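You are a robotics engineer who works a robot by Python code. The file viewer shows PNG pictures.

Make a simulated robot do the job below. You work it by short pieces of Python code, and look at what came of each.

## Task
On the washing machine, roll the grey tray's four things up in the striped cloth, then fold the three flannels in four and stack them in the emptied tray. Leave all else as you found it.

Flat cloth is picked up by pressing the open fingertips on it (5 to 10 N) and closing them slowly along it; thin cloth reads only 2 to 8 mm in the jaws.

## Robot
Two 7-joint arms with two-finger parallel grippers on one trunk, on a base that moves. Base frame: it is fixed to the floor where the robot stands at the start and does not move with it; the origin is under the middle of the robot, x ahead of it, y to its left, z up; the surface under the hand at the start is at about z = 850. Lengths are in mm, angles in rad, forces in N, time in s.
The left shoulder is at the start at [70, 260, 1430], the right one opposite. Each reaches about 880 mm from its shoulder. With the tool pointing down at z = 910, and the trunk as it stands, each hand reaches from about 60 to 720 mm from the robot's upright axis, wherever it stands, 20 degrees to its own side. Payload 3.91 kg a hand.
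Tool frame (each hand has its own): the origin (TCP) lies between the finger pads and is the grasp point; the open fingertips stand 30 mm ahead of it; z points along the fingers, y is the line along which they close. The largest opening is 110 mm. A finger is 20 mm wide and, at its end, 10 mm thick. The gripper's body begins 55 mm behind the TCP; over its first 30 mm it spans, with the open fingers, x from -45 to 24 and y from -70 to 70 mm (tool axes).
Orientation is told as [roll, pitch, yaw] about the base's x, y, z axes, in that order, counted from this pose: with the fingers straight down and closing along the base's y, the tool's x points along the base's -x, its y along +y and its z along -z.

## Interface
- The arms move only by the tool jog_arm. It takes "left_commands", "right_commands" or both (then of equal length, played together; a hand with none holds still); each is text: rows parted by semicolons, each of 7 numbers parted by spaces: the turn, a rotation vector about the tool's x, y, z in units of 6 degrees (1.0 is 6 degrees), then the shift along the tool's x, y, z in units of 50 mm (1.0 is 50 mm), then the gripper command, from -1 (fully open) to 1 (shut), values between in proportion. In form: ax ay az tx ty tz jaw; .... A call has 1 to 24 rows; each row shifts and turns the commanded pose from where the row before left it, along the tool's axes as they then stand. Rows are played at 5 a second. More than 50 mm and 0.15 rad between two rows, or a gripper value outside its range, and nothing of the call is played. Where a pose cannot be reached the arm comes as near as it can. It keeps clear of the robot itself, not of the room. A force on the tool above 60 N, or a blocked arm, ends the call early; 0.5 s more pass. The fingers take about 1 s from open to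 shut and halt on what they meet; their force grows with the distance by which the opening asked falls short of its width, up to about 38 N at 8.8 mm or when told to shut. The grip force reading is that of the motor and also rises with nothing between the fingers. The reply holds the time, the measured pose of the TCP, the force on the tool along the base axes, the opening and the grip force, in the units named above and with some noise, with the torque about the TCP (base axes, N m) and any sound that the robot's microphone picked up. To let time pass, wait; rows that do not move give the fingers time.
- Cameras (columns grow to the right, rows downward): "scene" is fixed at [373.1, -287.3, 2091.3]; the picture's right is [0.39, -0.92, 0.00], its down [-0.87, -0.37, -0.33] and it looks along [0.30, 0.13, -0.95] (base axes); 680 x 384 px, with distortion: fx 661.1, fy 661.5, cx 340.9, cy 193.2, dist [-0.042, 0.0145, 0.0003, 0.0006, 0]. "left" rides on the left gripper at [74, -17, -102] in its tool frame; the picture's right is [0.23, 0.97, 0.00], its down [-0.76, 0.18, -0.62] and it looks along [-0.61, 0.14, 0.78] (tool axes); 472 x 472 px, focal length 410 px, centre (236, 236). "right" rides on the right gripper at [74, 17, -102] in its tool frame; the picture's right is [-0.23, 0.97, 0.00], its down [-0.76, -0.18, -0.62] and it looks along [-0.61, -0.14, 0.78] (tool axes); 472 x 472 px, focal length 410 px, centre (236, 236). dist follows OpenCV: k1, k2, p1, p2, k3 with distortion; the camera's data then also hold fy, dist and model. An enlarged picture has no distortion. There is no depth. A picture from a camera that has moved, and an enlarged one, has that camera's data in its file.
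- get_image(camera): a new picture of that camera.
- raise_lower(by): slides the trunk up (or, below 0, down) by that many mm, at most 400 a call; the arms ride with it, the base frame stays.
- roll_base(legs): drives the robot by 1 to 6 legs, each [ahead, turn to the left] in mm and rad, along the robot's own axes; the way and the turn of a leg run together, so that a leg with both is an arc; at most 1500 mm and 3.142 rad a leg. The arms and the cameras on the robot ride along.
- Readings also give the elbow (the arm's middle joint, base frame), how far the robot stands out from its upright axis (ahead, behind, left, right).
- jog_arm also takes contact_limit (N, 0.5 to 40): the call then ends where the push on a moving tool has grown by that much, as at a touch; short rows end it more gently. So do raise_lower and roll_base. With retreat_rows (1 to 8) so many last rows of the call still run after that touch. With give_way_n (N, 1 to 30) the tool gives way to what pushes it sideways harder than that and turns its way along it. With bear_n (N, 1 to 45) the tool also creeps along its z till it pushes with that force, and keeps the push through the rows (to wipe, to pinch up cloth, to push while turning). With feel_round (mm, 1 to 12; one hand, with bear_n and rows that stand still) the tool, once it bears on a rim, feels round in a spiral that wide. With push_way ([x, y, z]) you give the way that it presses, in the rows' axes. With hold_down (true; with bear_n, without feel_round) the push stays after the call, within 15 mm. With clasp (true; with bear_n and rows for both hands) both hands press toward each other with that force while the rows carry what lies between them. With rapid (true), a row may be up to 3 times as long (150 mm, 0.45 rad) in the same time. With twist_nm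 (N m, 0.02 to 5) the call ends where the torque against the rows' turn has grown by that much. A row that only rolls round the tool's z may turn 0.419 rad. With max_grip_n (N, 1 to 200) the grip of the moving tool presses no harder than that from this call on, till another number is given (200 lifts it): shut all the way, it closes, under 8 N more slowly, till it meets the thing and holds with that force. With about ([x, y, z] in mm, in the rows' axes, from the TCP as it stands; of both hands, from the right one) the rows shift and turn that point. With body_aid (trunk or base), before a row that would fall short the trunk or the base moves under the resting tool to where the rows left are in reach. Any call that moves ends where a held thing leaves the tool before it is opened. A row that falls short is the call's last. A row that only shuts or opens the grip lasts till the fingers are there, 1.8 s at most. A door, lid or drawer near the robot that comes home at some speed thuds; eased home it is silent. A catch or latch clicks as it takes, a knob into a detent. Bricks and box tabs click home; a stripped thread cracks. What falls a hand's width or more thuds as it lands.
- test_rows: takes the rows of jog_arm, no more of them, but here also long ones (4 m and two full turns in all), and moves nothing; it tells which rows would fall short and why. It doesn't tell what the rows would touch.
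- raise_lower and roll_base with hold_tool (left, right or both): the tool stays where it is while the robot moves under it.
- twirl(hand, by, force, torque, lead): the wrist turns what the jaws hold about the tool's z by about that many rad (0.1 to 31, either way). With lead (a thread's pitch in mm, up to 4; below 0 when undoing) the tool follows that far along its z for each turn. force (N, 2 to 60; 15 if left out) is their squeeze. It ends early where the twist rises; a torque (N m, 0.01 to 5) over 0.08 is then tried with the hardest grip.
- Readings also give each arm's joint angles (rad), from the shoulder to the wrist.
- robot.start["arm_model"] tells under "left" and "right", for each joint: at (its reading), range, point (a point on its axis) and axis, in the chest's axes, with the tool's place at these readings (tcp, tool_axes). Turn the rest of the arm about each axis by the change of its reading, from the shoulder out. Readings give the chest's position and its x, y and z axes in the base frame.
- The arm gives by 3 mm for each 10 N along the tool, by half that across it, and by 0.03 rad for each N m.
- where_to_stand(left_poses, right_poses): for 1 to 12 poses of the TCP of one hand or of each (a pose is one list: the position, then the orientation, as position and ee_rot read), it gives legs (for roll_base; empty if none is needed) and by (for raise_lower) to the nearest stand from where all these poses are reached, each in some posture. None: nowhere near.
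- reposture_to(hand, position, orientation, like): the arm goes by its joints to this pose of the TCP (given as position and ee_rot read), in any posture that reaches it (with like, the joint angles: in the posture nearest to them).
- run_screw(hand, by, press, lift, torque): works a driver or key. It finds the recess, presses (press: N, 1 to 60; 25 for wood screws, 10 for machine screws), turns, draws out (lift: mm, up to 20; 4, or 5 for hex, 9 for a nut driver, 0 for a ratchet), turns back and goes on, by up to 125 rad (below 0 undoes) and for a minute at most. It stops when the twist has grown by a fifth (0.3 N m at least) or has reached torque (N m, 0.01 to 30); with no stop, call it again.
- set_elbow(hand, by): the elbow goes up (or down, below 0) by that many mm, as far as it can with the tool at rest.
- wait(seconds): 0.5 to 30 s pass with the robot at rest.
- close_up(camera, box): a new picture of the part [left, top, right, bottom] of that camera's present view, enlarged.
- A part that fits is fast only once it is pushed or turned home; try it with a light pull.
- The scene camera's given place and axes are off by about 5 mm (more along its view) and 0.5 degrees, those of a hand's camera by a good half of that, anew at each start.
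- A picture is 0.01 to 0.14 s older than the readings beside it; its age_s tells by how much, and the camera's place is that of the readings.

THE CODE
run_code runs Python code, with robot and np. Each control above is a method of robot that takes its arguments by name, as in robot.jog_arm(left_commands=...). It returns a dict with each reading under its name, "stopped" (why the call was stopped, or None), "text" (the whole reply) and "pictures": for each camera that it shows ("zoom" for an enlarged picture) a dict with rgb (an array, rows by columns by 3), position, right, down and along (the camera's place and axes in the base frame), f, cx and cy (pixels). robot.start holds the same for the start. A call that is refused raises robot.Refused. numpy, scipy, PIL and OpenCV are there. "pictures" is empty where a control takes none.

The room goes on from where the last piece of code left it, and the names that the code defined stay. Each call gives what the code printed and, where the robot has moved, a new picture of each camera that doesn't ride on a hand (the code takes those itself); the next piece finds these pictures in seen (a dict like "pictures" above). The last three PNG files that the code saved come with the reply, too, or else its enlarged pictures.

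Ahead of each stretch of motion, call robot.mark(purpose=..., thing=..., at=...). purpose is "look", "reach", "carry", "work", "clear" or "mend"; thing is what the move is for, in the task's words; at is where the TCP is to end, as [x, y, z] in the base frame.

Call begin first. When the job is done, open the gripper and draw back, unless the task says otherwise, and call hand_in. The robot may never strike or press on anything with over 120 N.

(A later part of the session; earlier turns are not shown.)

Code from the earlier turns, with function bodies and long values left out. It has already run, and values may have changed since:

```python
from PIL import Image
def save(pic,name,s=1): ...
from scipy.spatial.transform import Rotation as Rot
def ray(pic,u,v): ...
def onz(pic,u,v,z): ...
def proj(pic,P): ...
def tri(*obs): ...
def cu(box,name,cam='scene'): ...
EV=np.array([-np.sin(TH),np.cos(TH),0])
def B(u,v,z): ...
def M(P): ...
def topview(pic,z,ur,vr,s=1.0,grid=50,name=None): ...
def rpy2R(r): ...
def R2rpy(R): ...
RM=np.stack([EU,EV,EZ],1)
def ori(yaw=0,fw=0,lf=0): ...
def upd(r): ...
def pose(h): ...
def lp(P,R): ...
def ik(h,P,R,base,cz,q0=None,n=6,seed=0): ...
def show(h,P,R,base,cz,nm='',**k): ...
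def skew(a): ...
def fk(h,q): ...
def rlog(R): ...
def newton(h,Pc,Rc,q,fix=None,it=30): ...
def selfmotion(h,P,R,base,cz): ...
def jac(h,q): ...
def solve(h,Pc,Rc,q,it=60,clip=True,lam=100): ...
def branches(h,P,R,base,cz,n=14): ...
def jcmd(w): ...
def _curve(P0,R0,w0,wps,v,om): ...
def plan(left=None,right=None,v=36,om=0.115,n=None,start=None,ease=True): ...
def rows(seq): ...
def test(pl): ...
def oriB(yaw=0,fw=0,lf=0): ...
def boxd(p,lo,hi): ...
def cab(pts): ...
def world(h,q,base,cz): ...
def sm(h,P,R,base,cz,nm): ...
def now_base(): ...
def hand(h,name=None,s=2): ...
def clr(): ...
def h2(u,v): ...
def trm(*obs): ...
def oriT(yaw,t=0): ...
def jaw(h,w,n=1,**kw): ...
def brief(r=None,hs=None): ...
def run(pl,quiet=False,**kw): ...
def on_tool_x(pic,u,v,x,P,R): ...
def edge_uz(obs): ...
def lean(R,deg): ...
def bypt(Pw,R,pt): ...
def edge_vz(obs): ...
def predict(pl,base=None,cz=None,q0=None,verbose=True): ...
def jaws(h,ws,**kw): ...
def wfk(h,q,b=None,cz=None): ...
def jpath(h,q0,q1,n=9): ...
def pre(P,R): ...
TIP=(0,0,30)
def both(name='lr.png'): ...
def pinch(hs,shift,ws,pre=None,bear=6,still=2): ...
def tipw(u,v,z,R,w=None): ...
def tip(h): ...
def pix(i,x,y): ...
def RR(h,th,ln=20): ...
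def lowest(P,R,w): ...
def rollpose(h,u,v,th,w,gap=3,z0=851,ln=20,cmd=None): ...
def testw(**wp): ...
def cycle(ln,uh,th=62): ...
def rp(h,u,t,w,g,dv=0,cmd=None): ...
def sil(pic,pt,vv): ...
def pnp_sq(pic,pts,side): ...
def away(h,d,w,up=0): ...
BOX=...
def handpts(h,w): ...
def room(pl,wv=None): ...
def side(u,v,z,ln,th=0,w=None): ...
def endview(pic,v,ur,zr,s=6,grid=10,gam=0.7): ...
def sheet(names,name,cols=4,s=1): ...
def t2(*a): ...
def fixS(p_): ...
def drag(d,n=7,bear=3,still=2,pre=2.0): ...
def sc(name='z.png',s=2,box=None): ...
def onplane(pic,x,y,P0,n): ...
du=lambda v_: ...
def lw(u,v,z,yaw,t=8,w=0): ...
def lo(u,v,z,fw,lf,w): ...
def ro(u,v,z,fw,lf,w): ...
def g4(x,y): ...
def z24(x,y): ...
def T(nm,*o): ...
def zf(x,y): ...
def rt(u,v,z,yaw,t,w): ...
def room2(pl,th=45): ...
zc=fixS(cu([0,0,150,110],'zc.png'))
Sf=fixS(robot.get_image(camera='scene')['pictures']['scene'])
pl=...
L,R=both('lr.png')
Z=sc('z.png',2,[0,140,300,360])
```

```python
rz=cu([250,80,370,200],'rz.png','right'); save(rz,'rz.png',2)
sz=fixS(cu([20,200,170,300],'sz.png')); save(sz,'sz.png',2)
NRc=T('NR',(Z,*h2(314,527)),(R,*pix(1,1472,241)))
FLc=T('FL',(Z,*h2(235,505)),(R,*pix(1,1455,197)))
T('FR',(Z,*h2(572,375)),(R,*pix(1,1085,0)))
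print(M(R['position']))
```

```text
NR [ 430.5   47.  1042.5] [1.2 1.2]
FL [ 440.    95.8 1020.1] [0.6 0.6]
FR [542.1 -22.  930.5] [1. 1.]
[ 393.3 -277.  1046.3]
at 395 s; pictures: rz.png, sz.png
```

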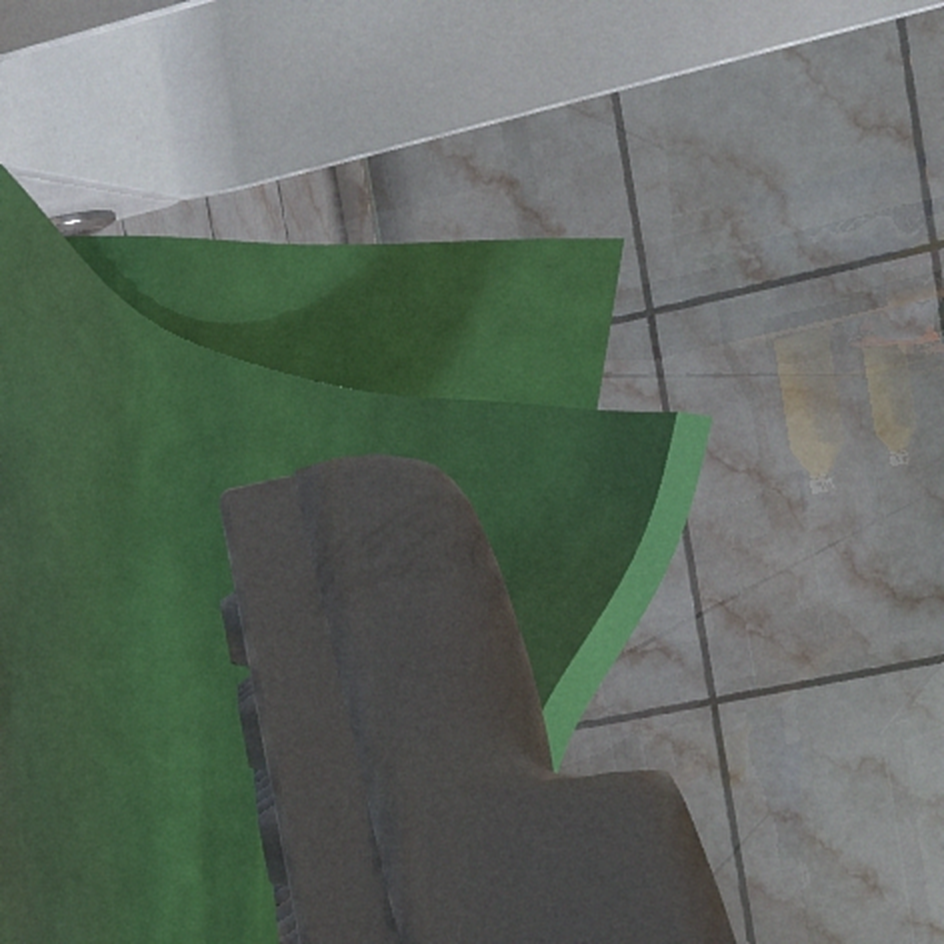

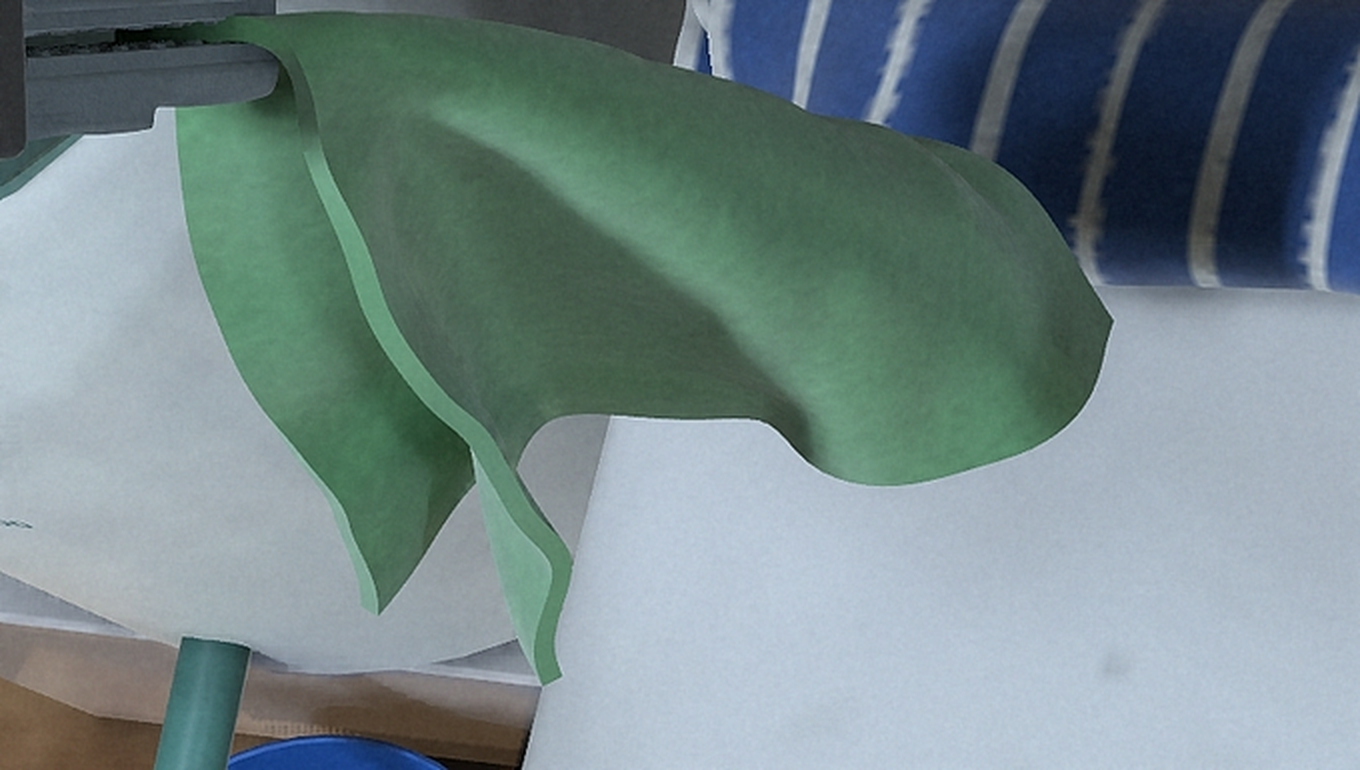

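```python
def dens(pts,n=200):
    pts=np.array(pts,float); d=np.r_[0,np.cumsum(np.linalg.norm(np.diff(pts,axis=0),axis=1))]; s=np.linspace(0,d[-1],n)
    return np.c_[np.interp(s,d,pts[:,0]),np.interp(s,d,pts[:,1])]
def curve3(pa,A,pb,Bp,f=h2):
    out=[]
    for x,y in A:
        best=min(((tri((pa,*f(x,y)),(pb,*f(*q)))) for q in dens(Bp,120)),key=lambda t:np.max(t[1]))
        out.append(M(best[0])); print((x,y),np.round(M(best[0]),1),np.round(np.max(best[1]),1))
    return np.array(out)
print('top edge'); curve3(rz,[(695,415),(675,520),(630,620),(555,745)],sz,[(552,682),(560,600),(563,560),(500,470),(440,395),(370,280)])
print('lower edge'); curve3(rz,[(678,412),(550,405),(400,395),(300,375)],sz,[(560,680),(520,600),(492,480),(490,430)])
sz2=fixS(cu([20,200,170,300],'sz2.png')); rz2=cu([250,80,370,200],'rz2.png','right')
Image.fromarray(np.hstack([np.asarray(sz2['rgb']).astype(np.uint8),np.asarray(rz2['rgb']).astype(np.uint8)[:385]])).resize((1728,578)).save('a.png')
```

```text
top edge
(695, 415) [ 435.8   61.9 1040.1] 0.1
(675, 520) [ 439.1   58.6 1049.9] 0.1
(630, 620) [ 444.4   55.8 1058.6] 0.1
(555, 745) [ 453.1   53.  1069.4] 0.1
lower edge
(678, 412) [ 437.5   62.6 1039.5] 0.1
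(550, 405) [ 452.1   75.2 1035.8] 0.0
(400, 395) [ 469.7   85.8 1030.9] 0.0
(300, 375) [ 482.    92.8 1026.1] 0.0
at 398 s; pictures: sz2.png, rz2.png, a.png
```

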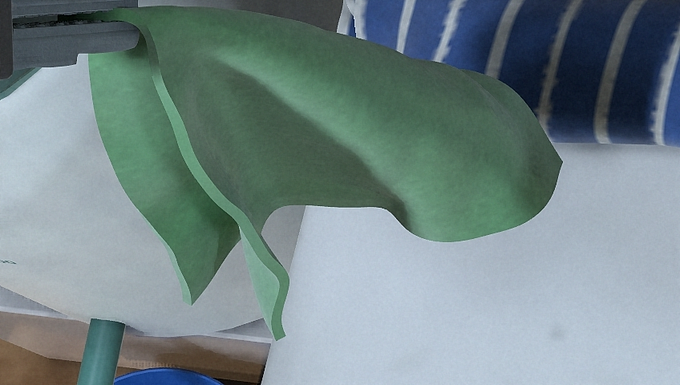

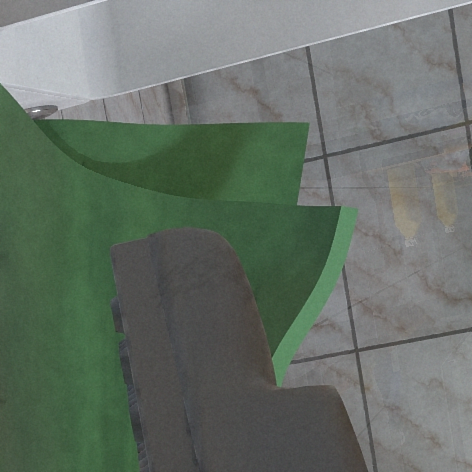

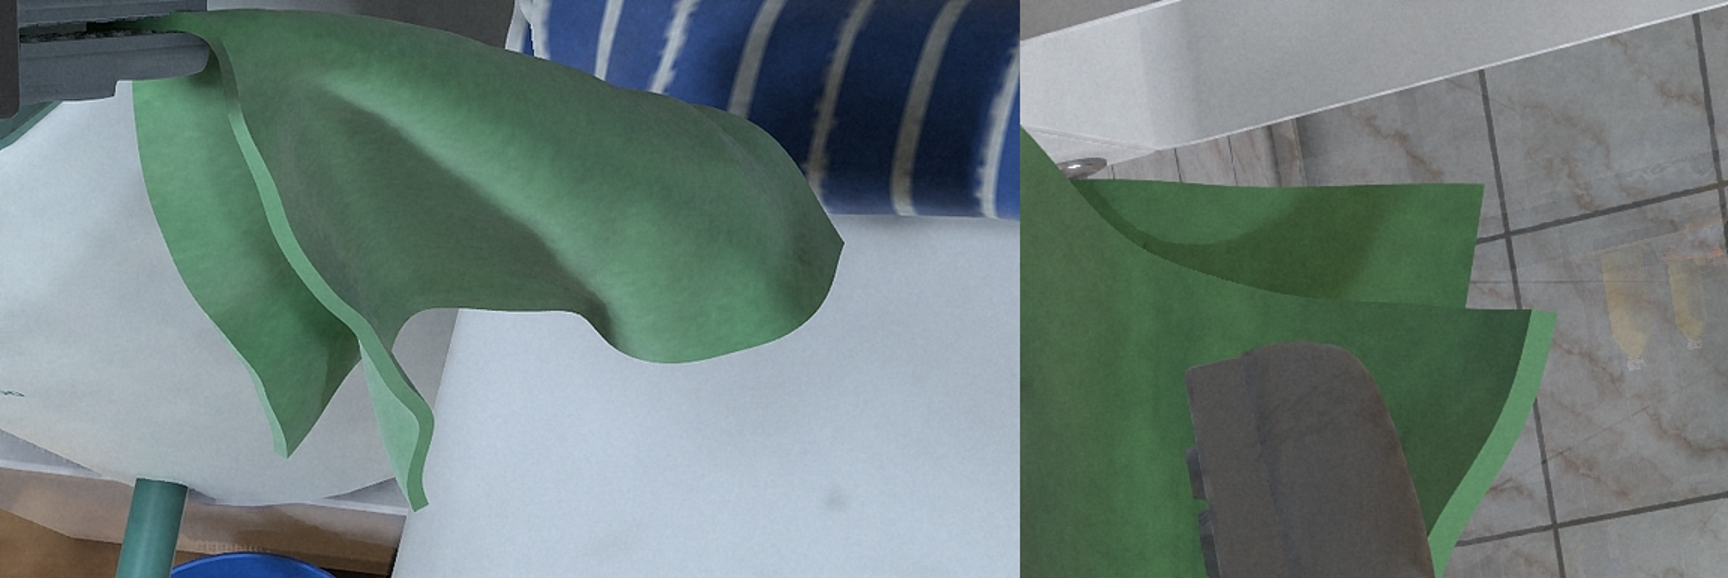

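```python
def Rzx(zm,xm):
    z=np.array(zm,float); z/=np.linalg.norm(z); x=np.array(xm,float); x-=z*(x@z); x/=np.linalg.norm(x)
    return RM@np.c_[x,np.cross(z,x),z]
def rotz(d): return Rot.from_euler('z',d,degrees=True).as_matrix()
C=np.array([436.5,62,1040]); et=np.array([0.42,-0.29,0.86]); el=np.array([0.74,0.64,-0.19])
print(robot.start['arm_model']['right'])
for dyaw,mis,sh in((0,12,(0,0,0)),(0,20,(0,0,0)),(28,3,(25,5,0))):
    Tl=tip('left'); Q=rotz(dyaw); C2=Tl+sh+Q@(C-Tl); z_=rotz(mis)@Q@el; x_=-(Q@et)+np.array([0,0,-.4])
    Rr=Rzx(z_,x_); G=C2+20*(Q@el)+12*(Q@et)
    pl=plan(right=[tipw(*(G-70*z_),Rr,38),tipw(*G,Rr,38)],v=30)
    print(dyaw,mis,np.round(G)); predict(pl); test(pl)
```

```text
{'at': [1.50552, 0.62273, -1.85424, 1.42663, -1.24582, -0.00681, 2.38185], 'range': [[-1.15192, 2.96706], [-0.40143, 2.56563], [-2.56563, 2.56563], [0.03491, 2.51327], [-1.46608, 1.46608], [-2.00713, 2.00713], [-3.00197, 3.00197]], 'point': [[69.7, -187.6, 0.1], [69.7, -260.0, 0.1], [161.7, -326.2, -5.9], [393.2, -456.5, -29.7], [566.8, -318.2, -104.1], [566.4, -317.9, -181.6], [566.4, -317.9, -236.6]], 'axis': [[0.0, -1.0, 0.0001], [-0.0651, -0.0001, -0.9979], [0.8106, -0.5833, -0.0528], [0.2253, 0.2272, 0.9474], [0.7245, -0.6892, -0.007], [0.6892, 0.7245, -0.0006], [-0.0006, -0.0002, -1.0]], 'slides': [False, False, False, False, False, False, False], 'tcp': [566.3, -317.9, -371.6], 'tool_axes': [[-1.0, 0.0008, 0.0006], [0.0008, 1.0, -0.0002], [-0.0006, -0.0002, -1.0]]}
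0 12 [ 456.   71. 1047.]
pred right min cab 301 at 0 max err 31.9 [0.99, 0.46, -1.39, 2.39, -0.01, -1.02, 1.48] [ 374.6 -398.  1010.2]
TEST (10 rows): right hand would fall short: row 3, 4, 5, 6, 7 (row 3: joint 4 at its end (1 is at the shoulder); short by 9.0 mm and 0.035 rad; another posture of the arm reaches the last pose; with body_aid the robot looks for a place from which the rows are in reach)
0 20 [ 456.   71. 1047.]
pred right min cab 301 at 0 max err 10.4 [1.19, 0.54, -1.57, 2.34, -0.0, -0.79, 1.64] [ 392.8 -425.1 1072. ]
TEST (10 rows): right hand would fall short: row 5 (row 5: joint 4 at its end (1 is at the shoulder); short by 12.0 mm and 0.052 rad; another posture of the arm reaches the last pose; with body_aid the robot looks for a place from which the rows are in reach)
28 3 [ 487.   49. 1047.]
pred right min cab 301 at 0 max err 0.1 [1.27, 0.66, -1.54, 2.18, -0.12, -0.32, 1.71] [ 381.  -464.3 1103.3]
TEST (9 rows): every row is in reach
at 398 s; pictures: scene
```

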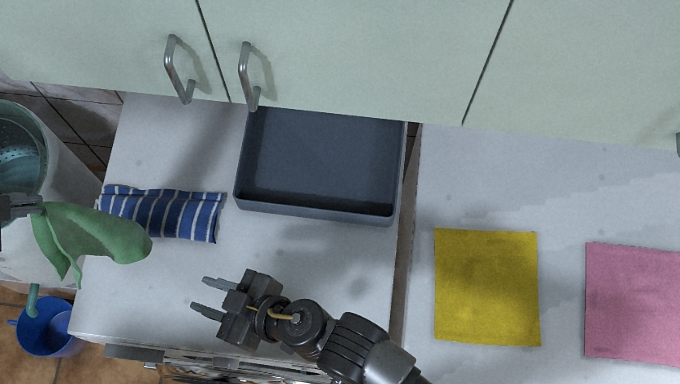

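```python
Pl,Rl=pose('left'); Rl2=Rot.from_euler('z',28,degrees=True).as_matrix()@Rl
pl=plan(left=[tipw(*(Tl+np.array(sh)),Rl2,0)],right=[tipw(*(G-75*z_),Rr,38)],v=20,om=0.08)
predict(pl); room(pl); room2(pl,70); test(pl)
robot.mark(purpose='reach',thing='second corner of the green flannel',at=pl['right'][-1][0].tolist())
run(pl)
```

```text
pred left min cab 215 at 8 max err 0.2 [2.42, 0.24, -1.74, 1.76, -1.34, 0.32, 2.11] [ 319.4  321.3 1475.6]
pred right min cab 301 at 0 max err 0.2 [1.28, 0.88, -1.53, 2.32, -0.13, -0.23, 1.72] [ 332.8 -529.4 1123.3]
room left {}
room right {}
cupboard left {}
cupboard right {}
TEST (8 rows): every row is in reach
t=400.5 stopped=None
 l uvz [ 526.    76.9 1259.8] z^ [0.47, -0.07, -0.88] yaw -55 w 2.7 gf 37.9 F [ 0.2 -0.5 -0.4] elbow [ 304.7  317.6 1489. ] q [2.48, 0.22, -1.84, 1.77, -1.23, 0.37, 2.12]
 r uvz [ 455.1  -48.7 1066.4] z^ [0.31, 0.93, -0.2] yaw 67 w 38.6 gf 0.1 F [-0.1  0.2  0.2] elbow [ 330.8 -528.3 1127. ] q [1.3, 0.88, -1.55, 2.31, -0.13, -0.23, 1.73]
 base [2.1, -2.1, 0.295] chest z 1198 cab {'left': 212, 'right': 325}
at 401 s; pictures: scene
```

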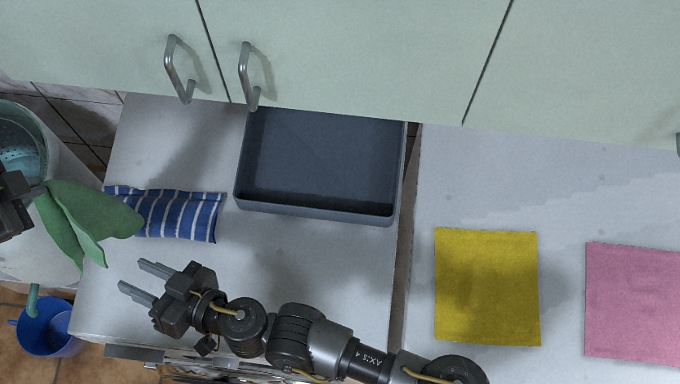

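```python
R=hand('right','r.png',2); sz=fixS(cu([20,190,190,300],'sz.png')); save(sz,'sz.png',2); print(tip('right'))
```

```text
[ 464.2  -20.7 1060.5]
at 402 s; pictures: r.png, sz.png
```

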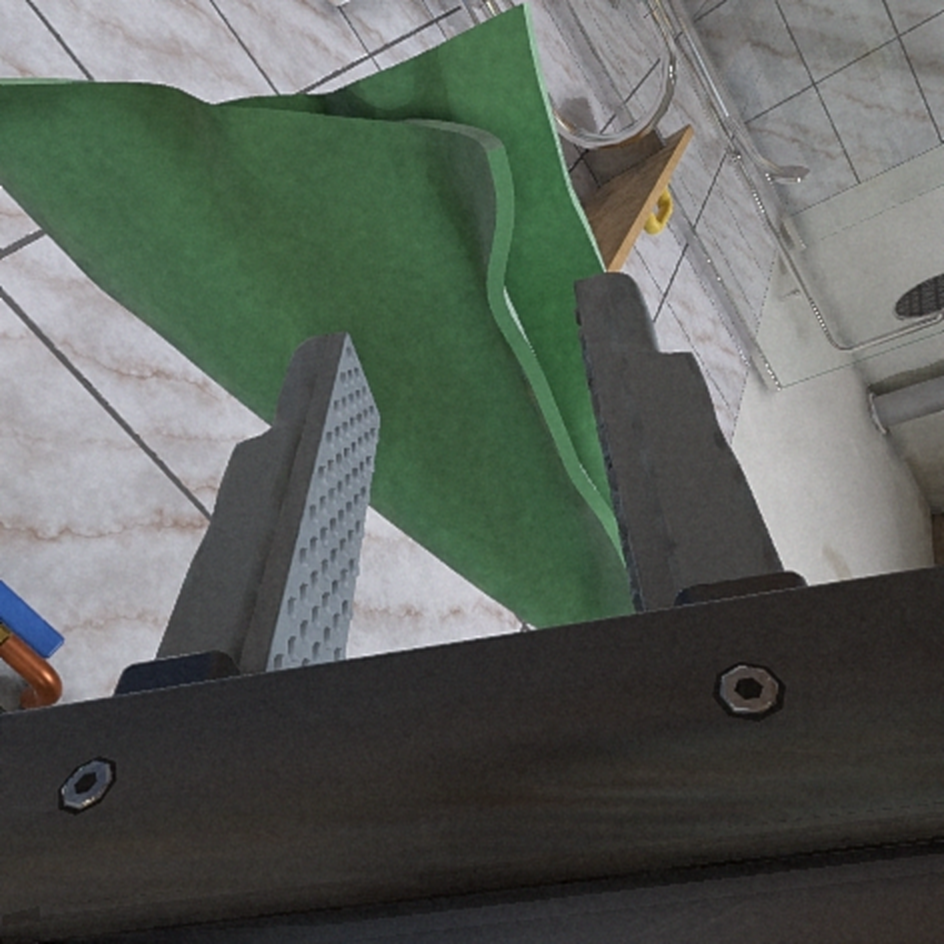

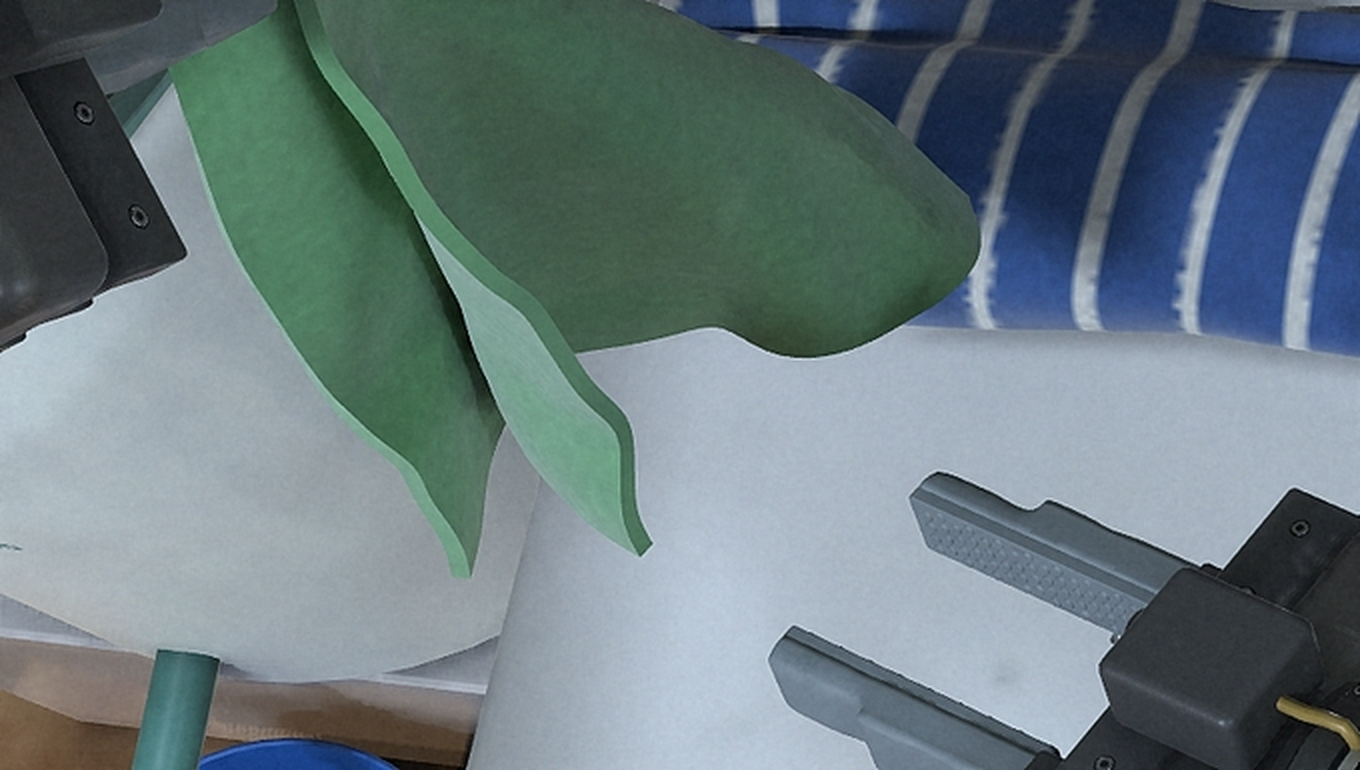

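```python
Pr,Rr0=pose('right')
for sx in(-10,10):
    for sy in(-1,1):
        print(sx,sy,np.round(proj(sz,Pr+Rr0@np.array([sx,sy*19.3,30]))[0]*2))
R=hand('right','r.png',2); sz=fixS(cu([20,190,190,300],'sz.png')); save(sz,'sz.png',2)
```

```text
-10 -1 [889. 498.]
-10 1 [778. 621.]
10 -1 [910. 551.]
10 1 [800. 673.]
at 405 s; pictures: r.png, sz.png
```

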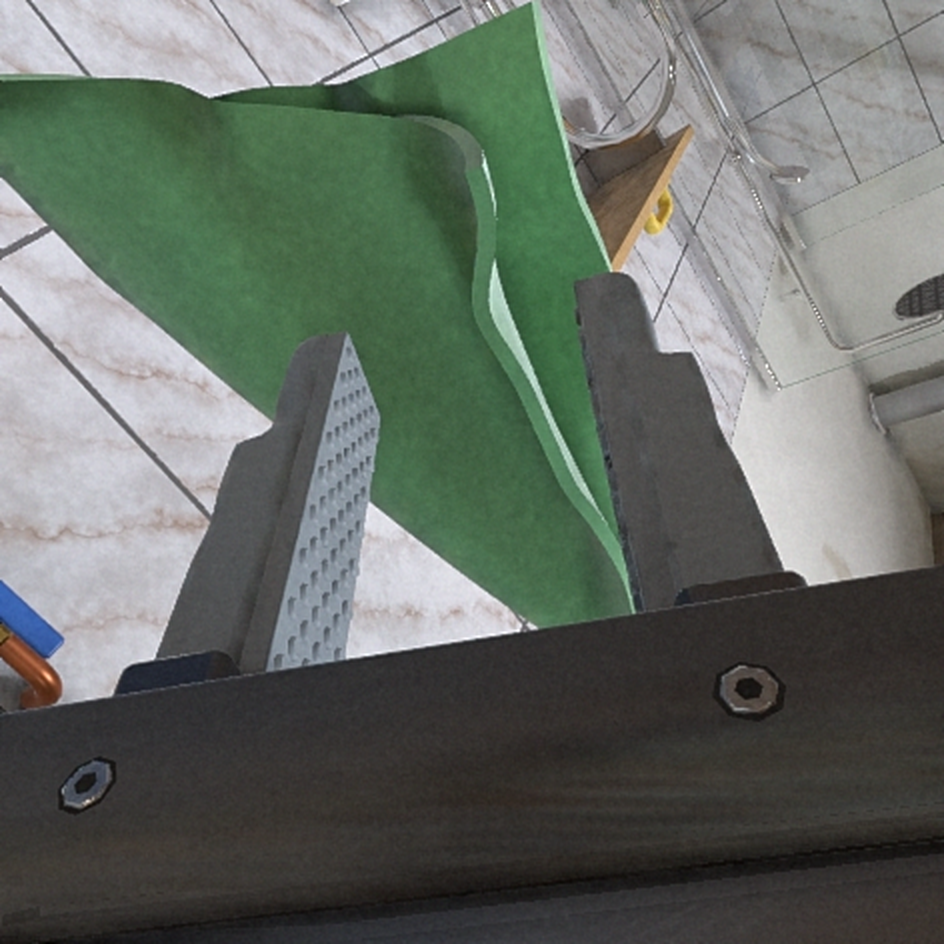

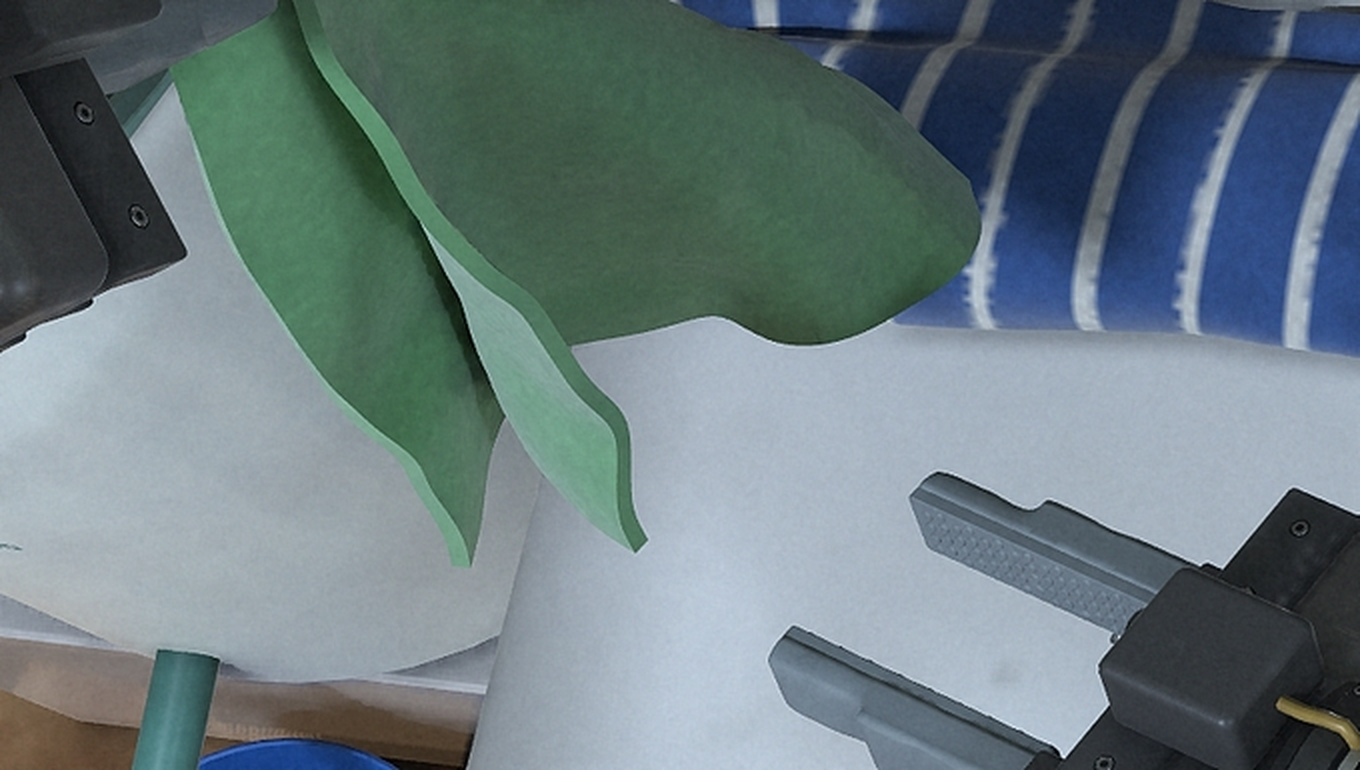

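```python
def tl(h,Pm): P,Rr_=pose(h); return np.round(Rr_.T@(B(*Pm)-P),1)
Cn=T('NR',(sz,*h2(640-19,546)),(R,*h2(474,163))); print(tl('right',Cn))
Fn=T('FL',(sz,*h2(460-19,567)),(R,*h2(535,2))); print(tl('right',Fn))
te=curve3(R,[(486,235),(482,305),(520,385)],sz,[(640-19,546),(624-19,490),(622-19,420),(560-19,340),(515-19,290),(430-19,215)])
le=curve3(R,[(450,128),(410,118)],sz,[(635-19,550),(580-19,505),(540-19,465),(505-19,415)])
print([tl('right',p_).tolist() for p_ in te],[tl('right',p_).tolist() for p_ in le])
```

```text
NR [ 473.6   39.7 1038.9] [3. 3.]
[12.3  5.8 93.4]
FL [ 464.5   91.2 1017.4] [0.2 0.2]
[ 32.6  24.3 142.8]
(486, 235) [ 486.9   43.1 1055.3] 0.1
(482, 305) [ 505.5   52.3 1073. ] 0.0
(520, 385) [ 516.1   61.1 1103.1] 0.0
(450, 128) [ 500.3   83.7 1030.3] 0.7
(410, 118) [ 505.6   85.2 1021.8] 4.9
[[-8.2, 1.5, 97.4], [-32.5, -4.9, 108.2], [-64.7, 0.1, 113.7]] [[6.8, -4.5, 144.3], [12.2, -11.6, 149.0]]
at 405 s; pictures: none, as the robot has not moved
```

```python
Pr,Rr0=pose('right')
pl=plan(right=[(Pr+Rr0@np.array([-1,2,85]),Rr0,36)],v=22)
robot.mark(purpose='reach',thing='second corner of the green flannel',at=pl['right'][-1][0].tolist())
run(pl)
R=hand('right','r.png',2); sz=fixS(cu([20,190,190,300],'sz.png')); save(sz,'sz.png',2)
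```

```text
t=406.2 stopped=None
 l uvz [ 525.8   76.8 1259.8] z^ [0.47, -0.07, -0.88] yaw -55 w 2.7 gf 38.0 F [-0.1 -0.6 -0.3] elbow [ 304.7  317.6 1488. ] q [2.48, 0.22, -1.84, 1.77, -1.23, 0.37, 2.12]
 r uvz [ 479.8   30.7 1051.8] z^ [0.3, 0.93, -0.2] yaw 68 w 35.9 gf 0.0 F [-0.   0.3  0.4] elbow [ 385.5 -454.6 1106. ] q [1.28, 0.63, -1.55, 2.16, -0.12, -0.32, 1.72]
 base [2.0, -2.1, 0.295] chest z 1198 cab {'left': 212, 'right': 314}
at 407 s; pictures: scene, r.png, sz.png
```

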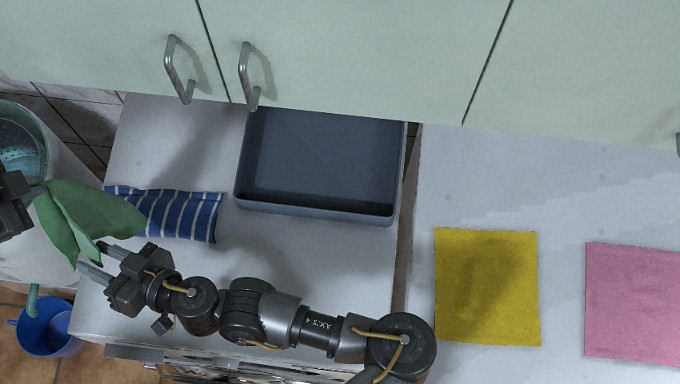

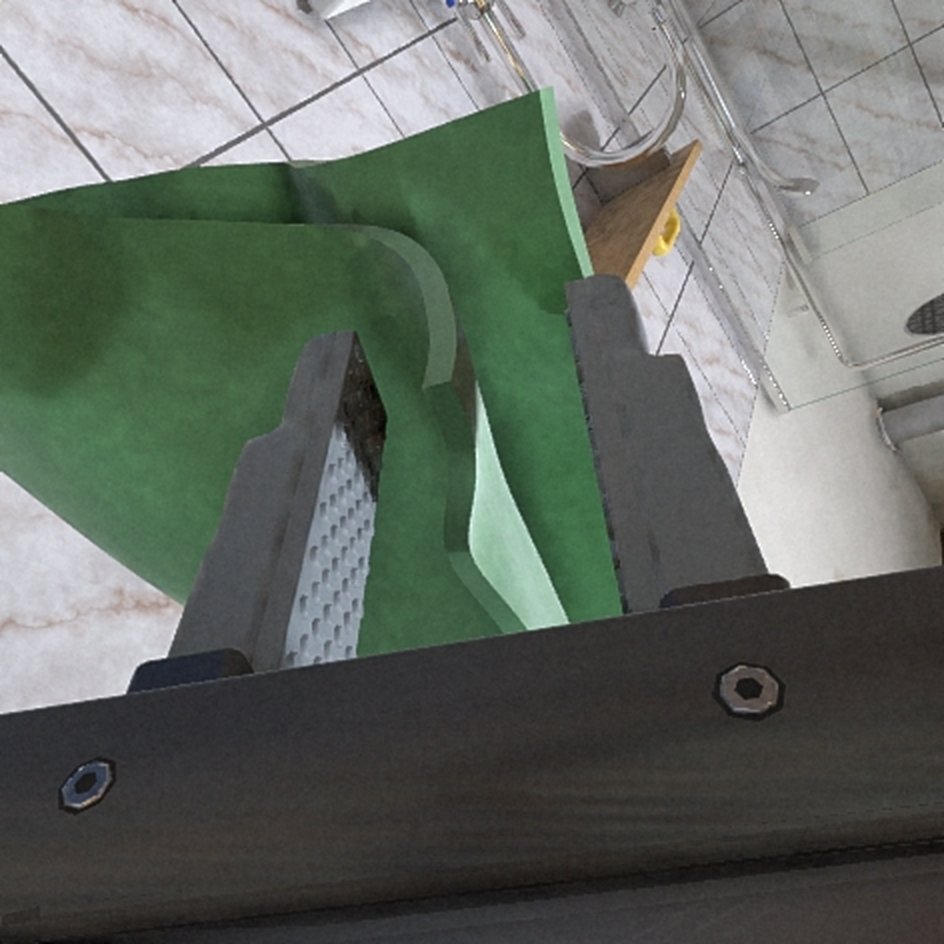

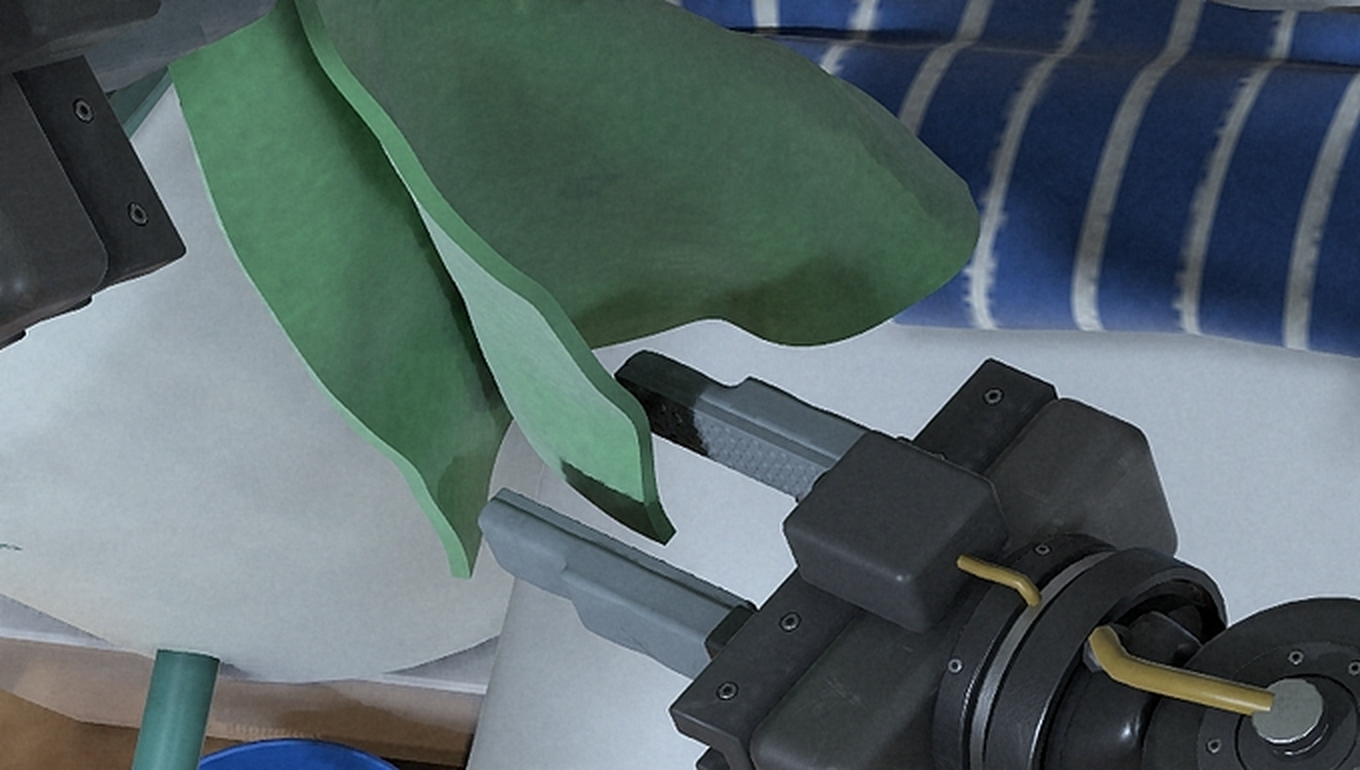

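```python
Cn=T('NR',(sz,*h2(670-19,538)),(R,*h2(438,385))); print(tl('right',Cn))
Pr,Rr0=pose('right')
back=max(0,min(8,8-tl('right',Cn)[2]))
print(back)
run(plan(right=[(Pr+Rr0@np.array([0,-1,-back]),Rr0,16)],n=1,ease=False),quiet=True)
jaw('right',0); brief()
pl=plan(left=[tipw(525,88,1222,oriT(-62,0)@np.eye(3),0)[:0] or lo(520,90,1215,22,20,0),lo(480,105,1168,16,30,0)],
        right=[rt(485,-55,1120,80,48,0),ro(480,-108,1160,16,16,0)],v=26,om=0.1)
predict(pl); room(pl); test(pl)
print([round(float(np.linalg.norm((a[0]+a[1]@np.array(TIP))-(b[0]+b[1]@np.array(TIP))))) for a,b in zip(pl['left'],pl['right'])])
```

```text
NR [ 475.8   31.4 1041.6] [3.3 3.3]
[10.9  0.1  1.5]
6.5
t=408.8 stopped=None
 l uvz [ 526.1   76.7 1260.4] z^ [0.47, -0.07, -0.88] yaw -55 w 2.7 gf 37.9 F [ 0.1 -0.7 -0.4] elbow [ 304.7  317.6 1489. ] q [2.48, 0.22, -1.84, 1.76, -1.23, 0.37, 2.12]
 r uvz [ 479.1   24.8 1052.2] z^ [0.3, 0.93, -0.2] yaw 68 w 2.7 gf 38.0 F [-0.2  0.3  0.1] elbow [ 381.9 -459.8 1107. ] q [1.28, 0.65, -1.55, 2.17, -0.12, -0.31, 1.72]
 base [2.1, -2.1, 0.295] chest z 1198 cab {'left': 212, 'right': 315}
pred left min cab 212 at 2 max err 0.3 [2.29, 0.66, -1.77, 2.14, -0.91, 0.32, 1.77] [ 307.1  470.6 1402.6]
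pred right min cab 171 at 10 max err 0.1 [2.28, 0.52, -1.68, 2.09, -1.2, 0.35, 1.76] [ 338.9 -419.9 1419.4]
room left {}
room right {}
TEST (15 rows): every row is in reach
[196, 191, 184, 178, 174, 172, 173, 174, 177, 181, 186, 192, 198, 205, 211, 213]
at 409 s; pictures: scene
```

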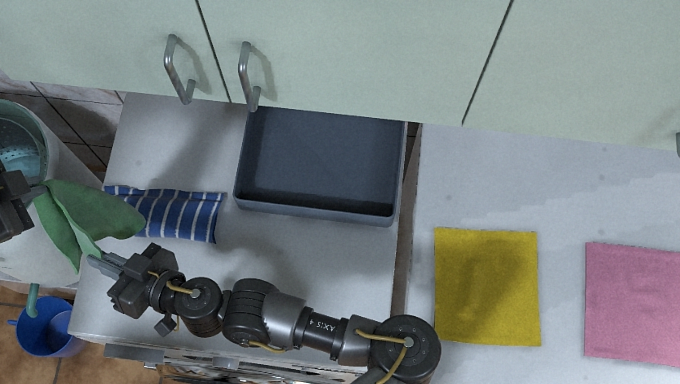

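```python
robot.mark(purpose='work',thing='green flannel',at=pl['right'][-1][0].tolist())
run(pl)
L,R=both('lr.png'); Z=sc('z.png',2,[0,140,300,360]); print(tip('left'),tip('right'))
```

```text
t=412.3 stopped=None
 l uvz [ 471.6  119.3 1193.1] z^ [0.28, -0.48, -0.83] yaw -82 w 2.7 gf 37.6 F [ 0.5 -1.8 -0.1] elbow [ 307.9  471.8 1401. ] q [2.29, 0.66, -1.76, 2.13, -0.92, 0.31, 1.77]
 r uvz [ 471.9 -116.8 1187.1] z^ [0.28, 0.26, -0.92] yaw 85 w 2.7 gf 38.0 F [ 0.3  1.3 -0.1] elbow [ 336.3 -419.5 1419. ] q [2.28, 0.52, -1.68, 2.09, -1.2, 0.35, 1.75]
 base [2.0, -2.1, 0.295] chest z 1197 cab {'left': 251, 'right': 192}
[ 479.9  104.8 1168.2] [ 480.1 -108.9 1159.4]
at 413 s; pictures: scene, lr.png, z.png
```

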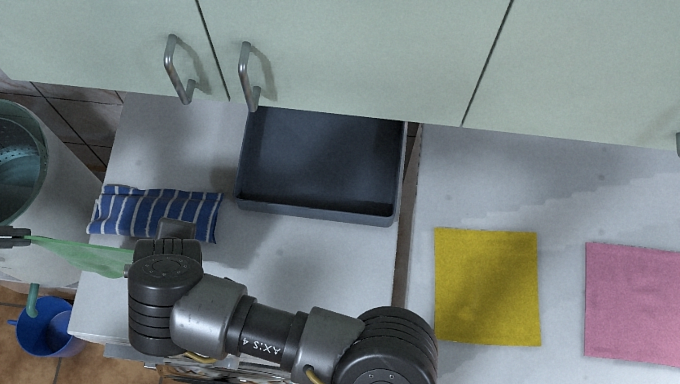

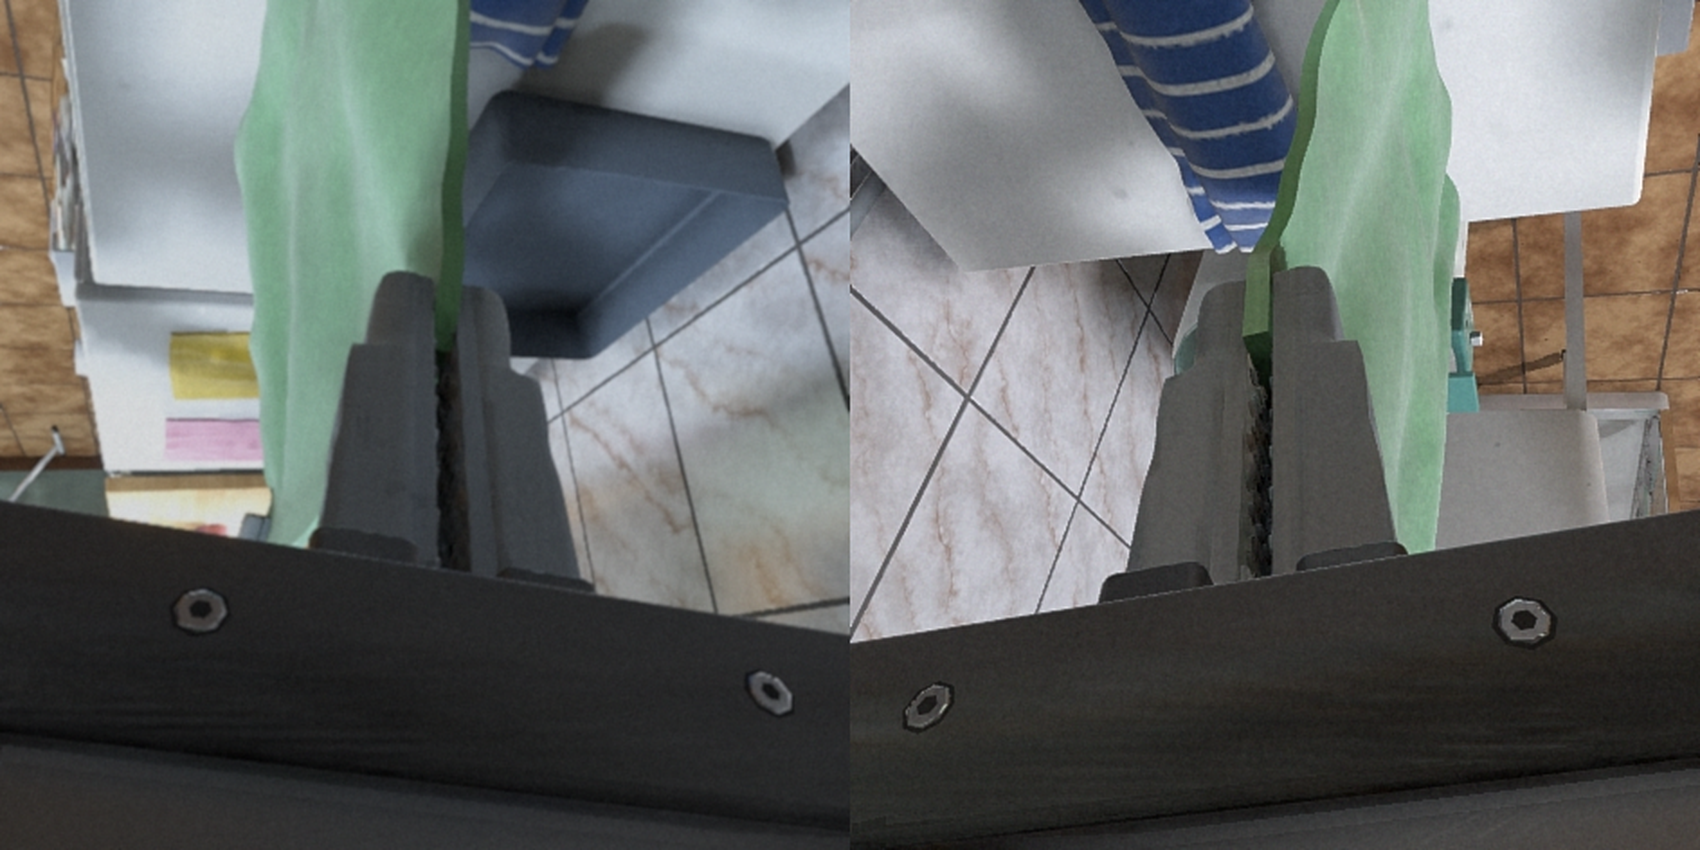

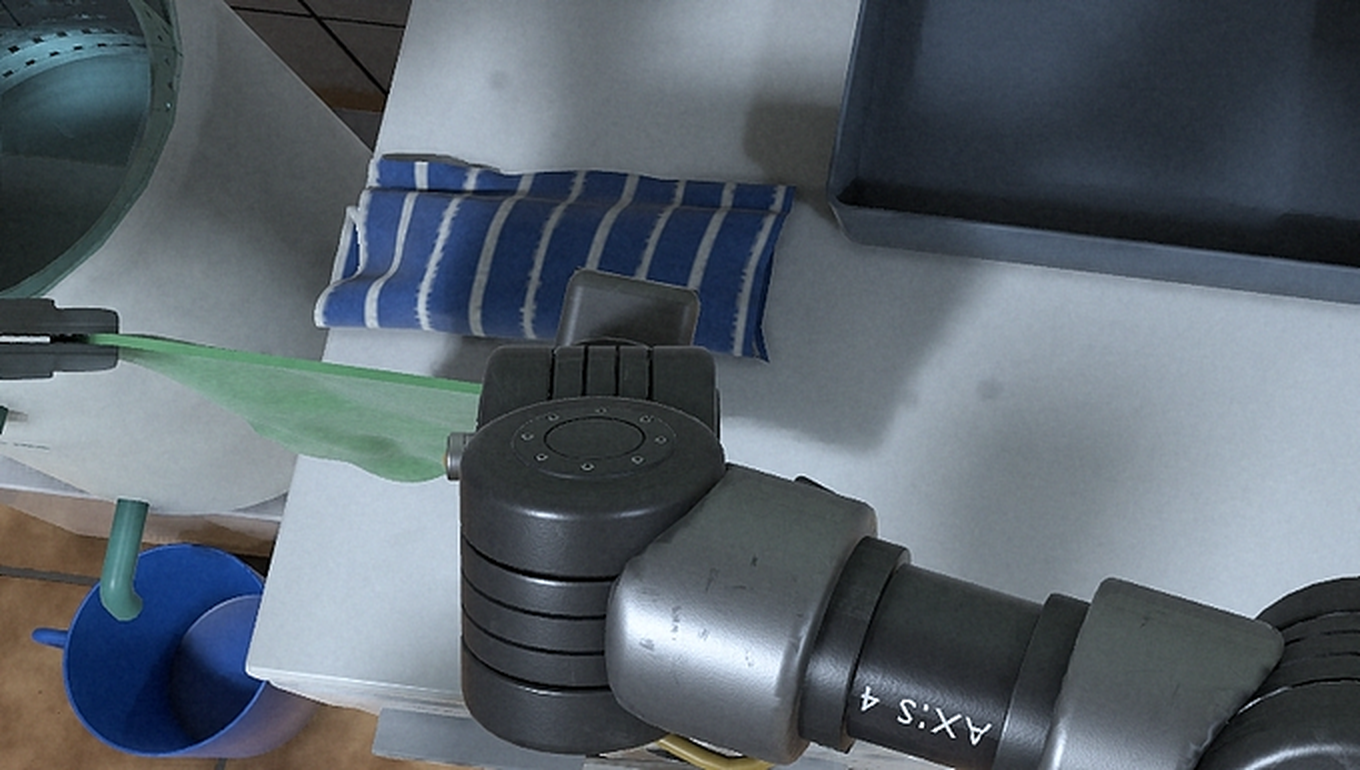

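```python
for x,y in[(400,478),(370,470),(270,445)]: print([np.round(M(onplane(Z,*h2(x,y),B(0,v,0),EV))).tolist() for v in(100,118)])
def lc(u,v,z,fw,ip=30,w=0): return tipw(u,v,z,RR('left',fw,ip),w)
def rc(u,v,z,fw,ip=16,w=0): return tipw(u,v,z,RR('right',fw,ip),w)
vl,vr=-125,-337.5
pl=plan(left=[lc(445,-20,1140,10),lc(432,-115,1105,4),lc(470,vl,1068,0),lc(525,vl,1030,0),lc(570,vl,992,6)],
        right=[rc(445,-20-212.5,1133,10),rc(432,-115-212.5,1098,4),rc(470,vr,1061,0),rc(525,vr,1023,0),rc(570,vr,985,6)],v=30)
q_=predict(pl); room(pl); room2(pl,70); test(pl)
st={h:pl[h][-1] for h in pl}
pl2=plan(left=[lc(555,vl,955,25),lc(510,vl,915,42),lc(465,vl,880,50)],right=[rc(555,vr,950,25),rc(510,vr,912,42),rc(465,vr,878,50)],v=24,start=st)
predict(pl2,q0=q_); room(pl2)
```

```text
[[497.0, 100.0, 811.0], [504.0, 118.0, 764.0]]
[[492.0, 100.0, 857.0], [499.0, 118.0, 811.0]]
[[476.0, 100.0, 989.0], [483.0, 118.0, 948.0]]
pred left min cab 149 at 16 max err 0.2 [1.88, -0.01, -1.95, 1.42, -0.68, 0.3, 1.58] [ 431.7  230.4 1302.4]
pred right min cab 139 at 16 max err 0.1 [1.97, 0.87, -1.99, 1.65, -1.16, 0.36, 0.82] [ 326.6 -530.5 1288.2]
room left {}
room right {}
cupboard left {}
cupboard right {}
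TEST (16 rows): every row is in reach
pred left min cab 149 at 0 max err 0.2 [1.67, -0.24, -2.18, 2.01, -0.82, -1.14, 1.81] [ 431.   149.3 1216.5]
pred right min cab 139 at 0 max err 0.2 [1.36, 1.41, -2.1, 2.37, 0.08, -0.67, 0.02] [ 160.  -630.  1163.8]
room left {}
room right {}
at 414 s; pictures: scene
```

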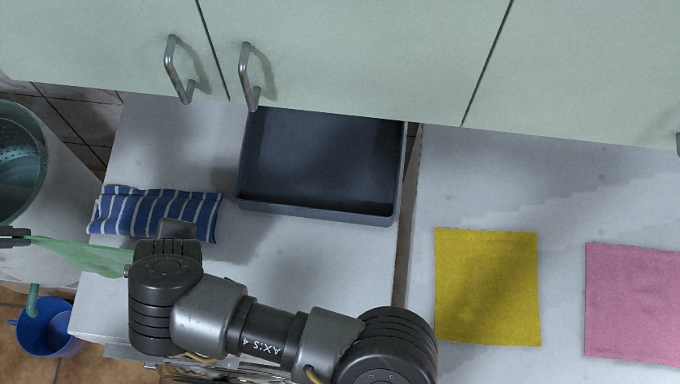

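```python
robot.mark(purpose='work',thing='green flannel',at=pl['right'][-1][0].tolist())
run(pl)
L,R=both('lr.png'); Z=sc('z.png',2,[150,170,450,384]); print(tip('left'),tip('right'))
```

```text
t=418.1 stopped=None
 l uvz [ 568.1 -109.4 1016.6] z^ [0.09, -0.5, -0.86] yaw -90 w 2.7 gf 38.2 F [ 0.6 -1.4  0.2] elbow [ 431.8  231.7 1299. ] q [1.87, -0.01, -1.94, 1.4, -0.69, 0.3, 1.57]
 r uvz [ 567.9 -345.1 1013.1] z^ [0.1, 0.28, -0.95] yaw 90 w 2.7 gf 38.3 F [-0.2  0.2 -0.1] elbow [ 324.6 -524.4 1301. ] q [2.02, 0.85, -2.09, 1.65, -1.09, 0.4, 0.83]
 base [2.1, -2.1, 0.295] chest z 1198 cab {'left': 147, 'right': 138}
[ 570.9 -124.4  990.7] [ 570.8 -336.7  984.5]
at 419 s; pictures: scene, lr.png, z.png
```

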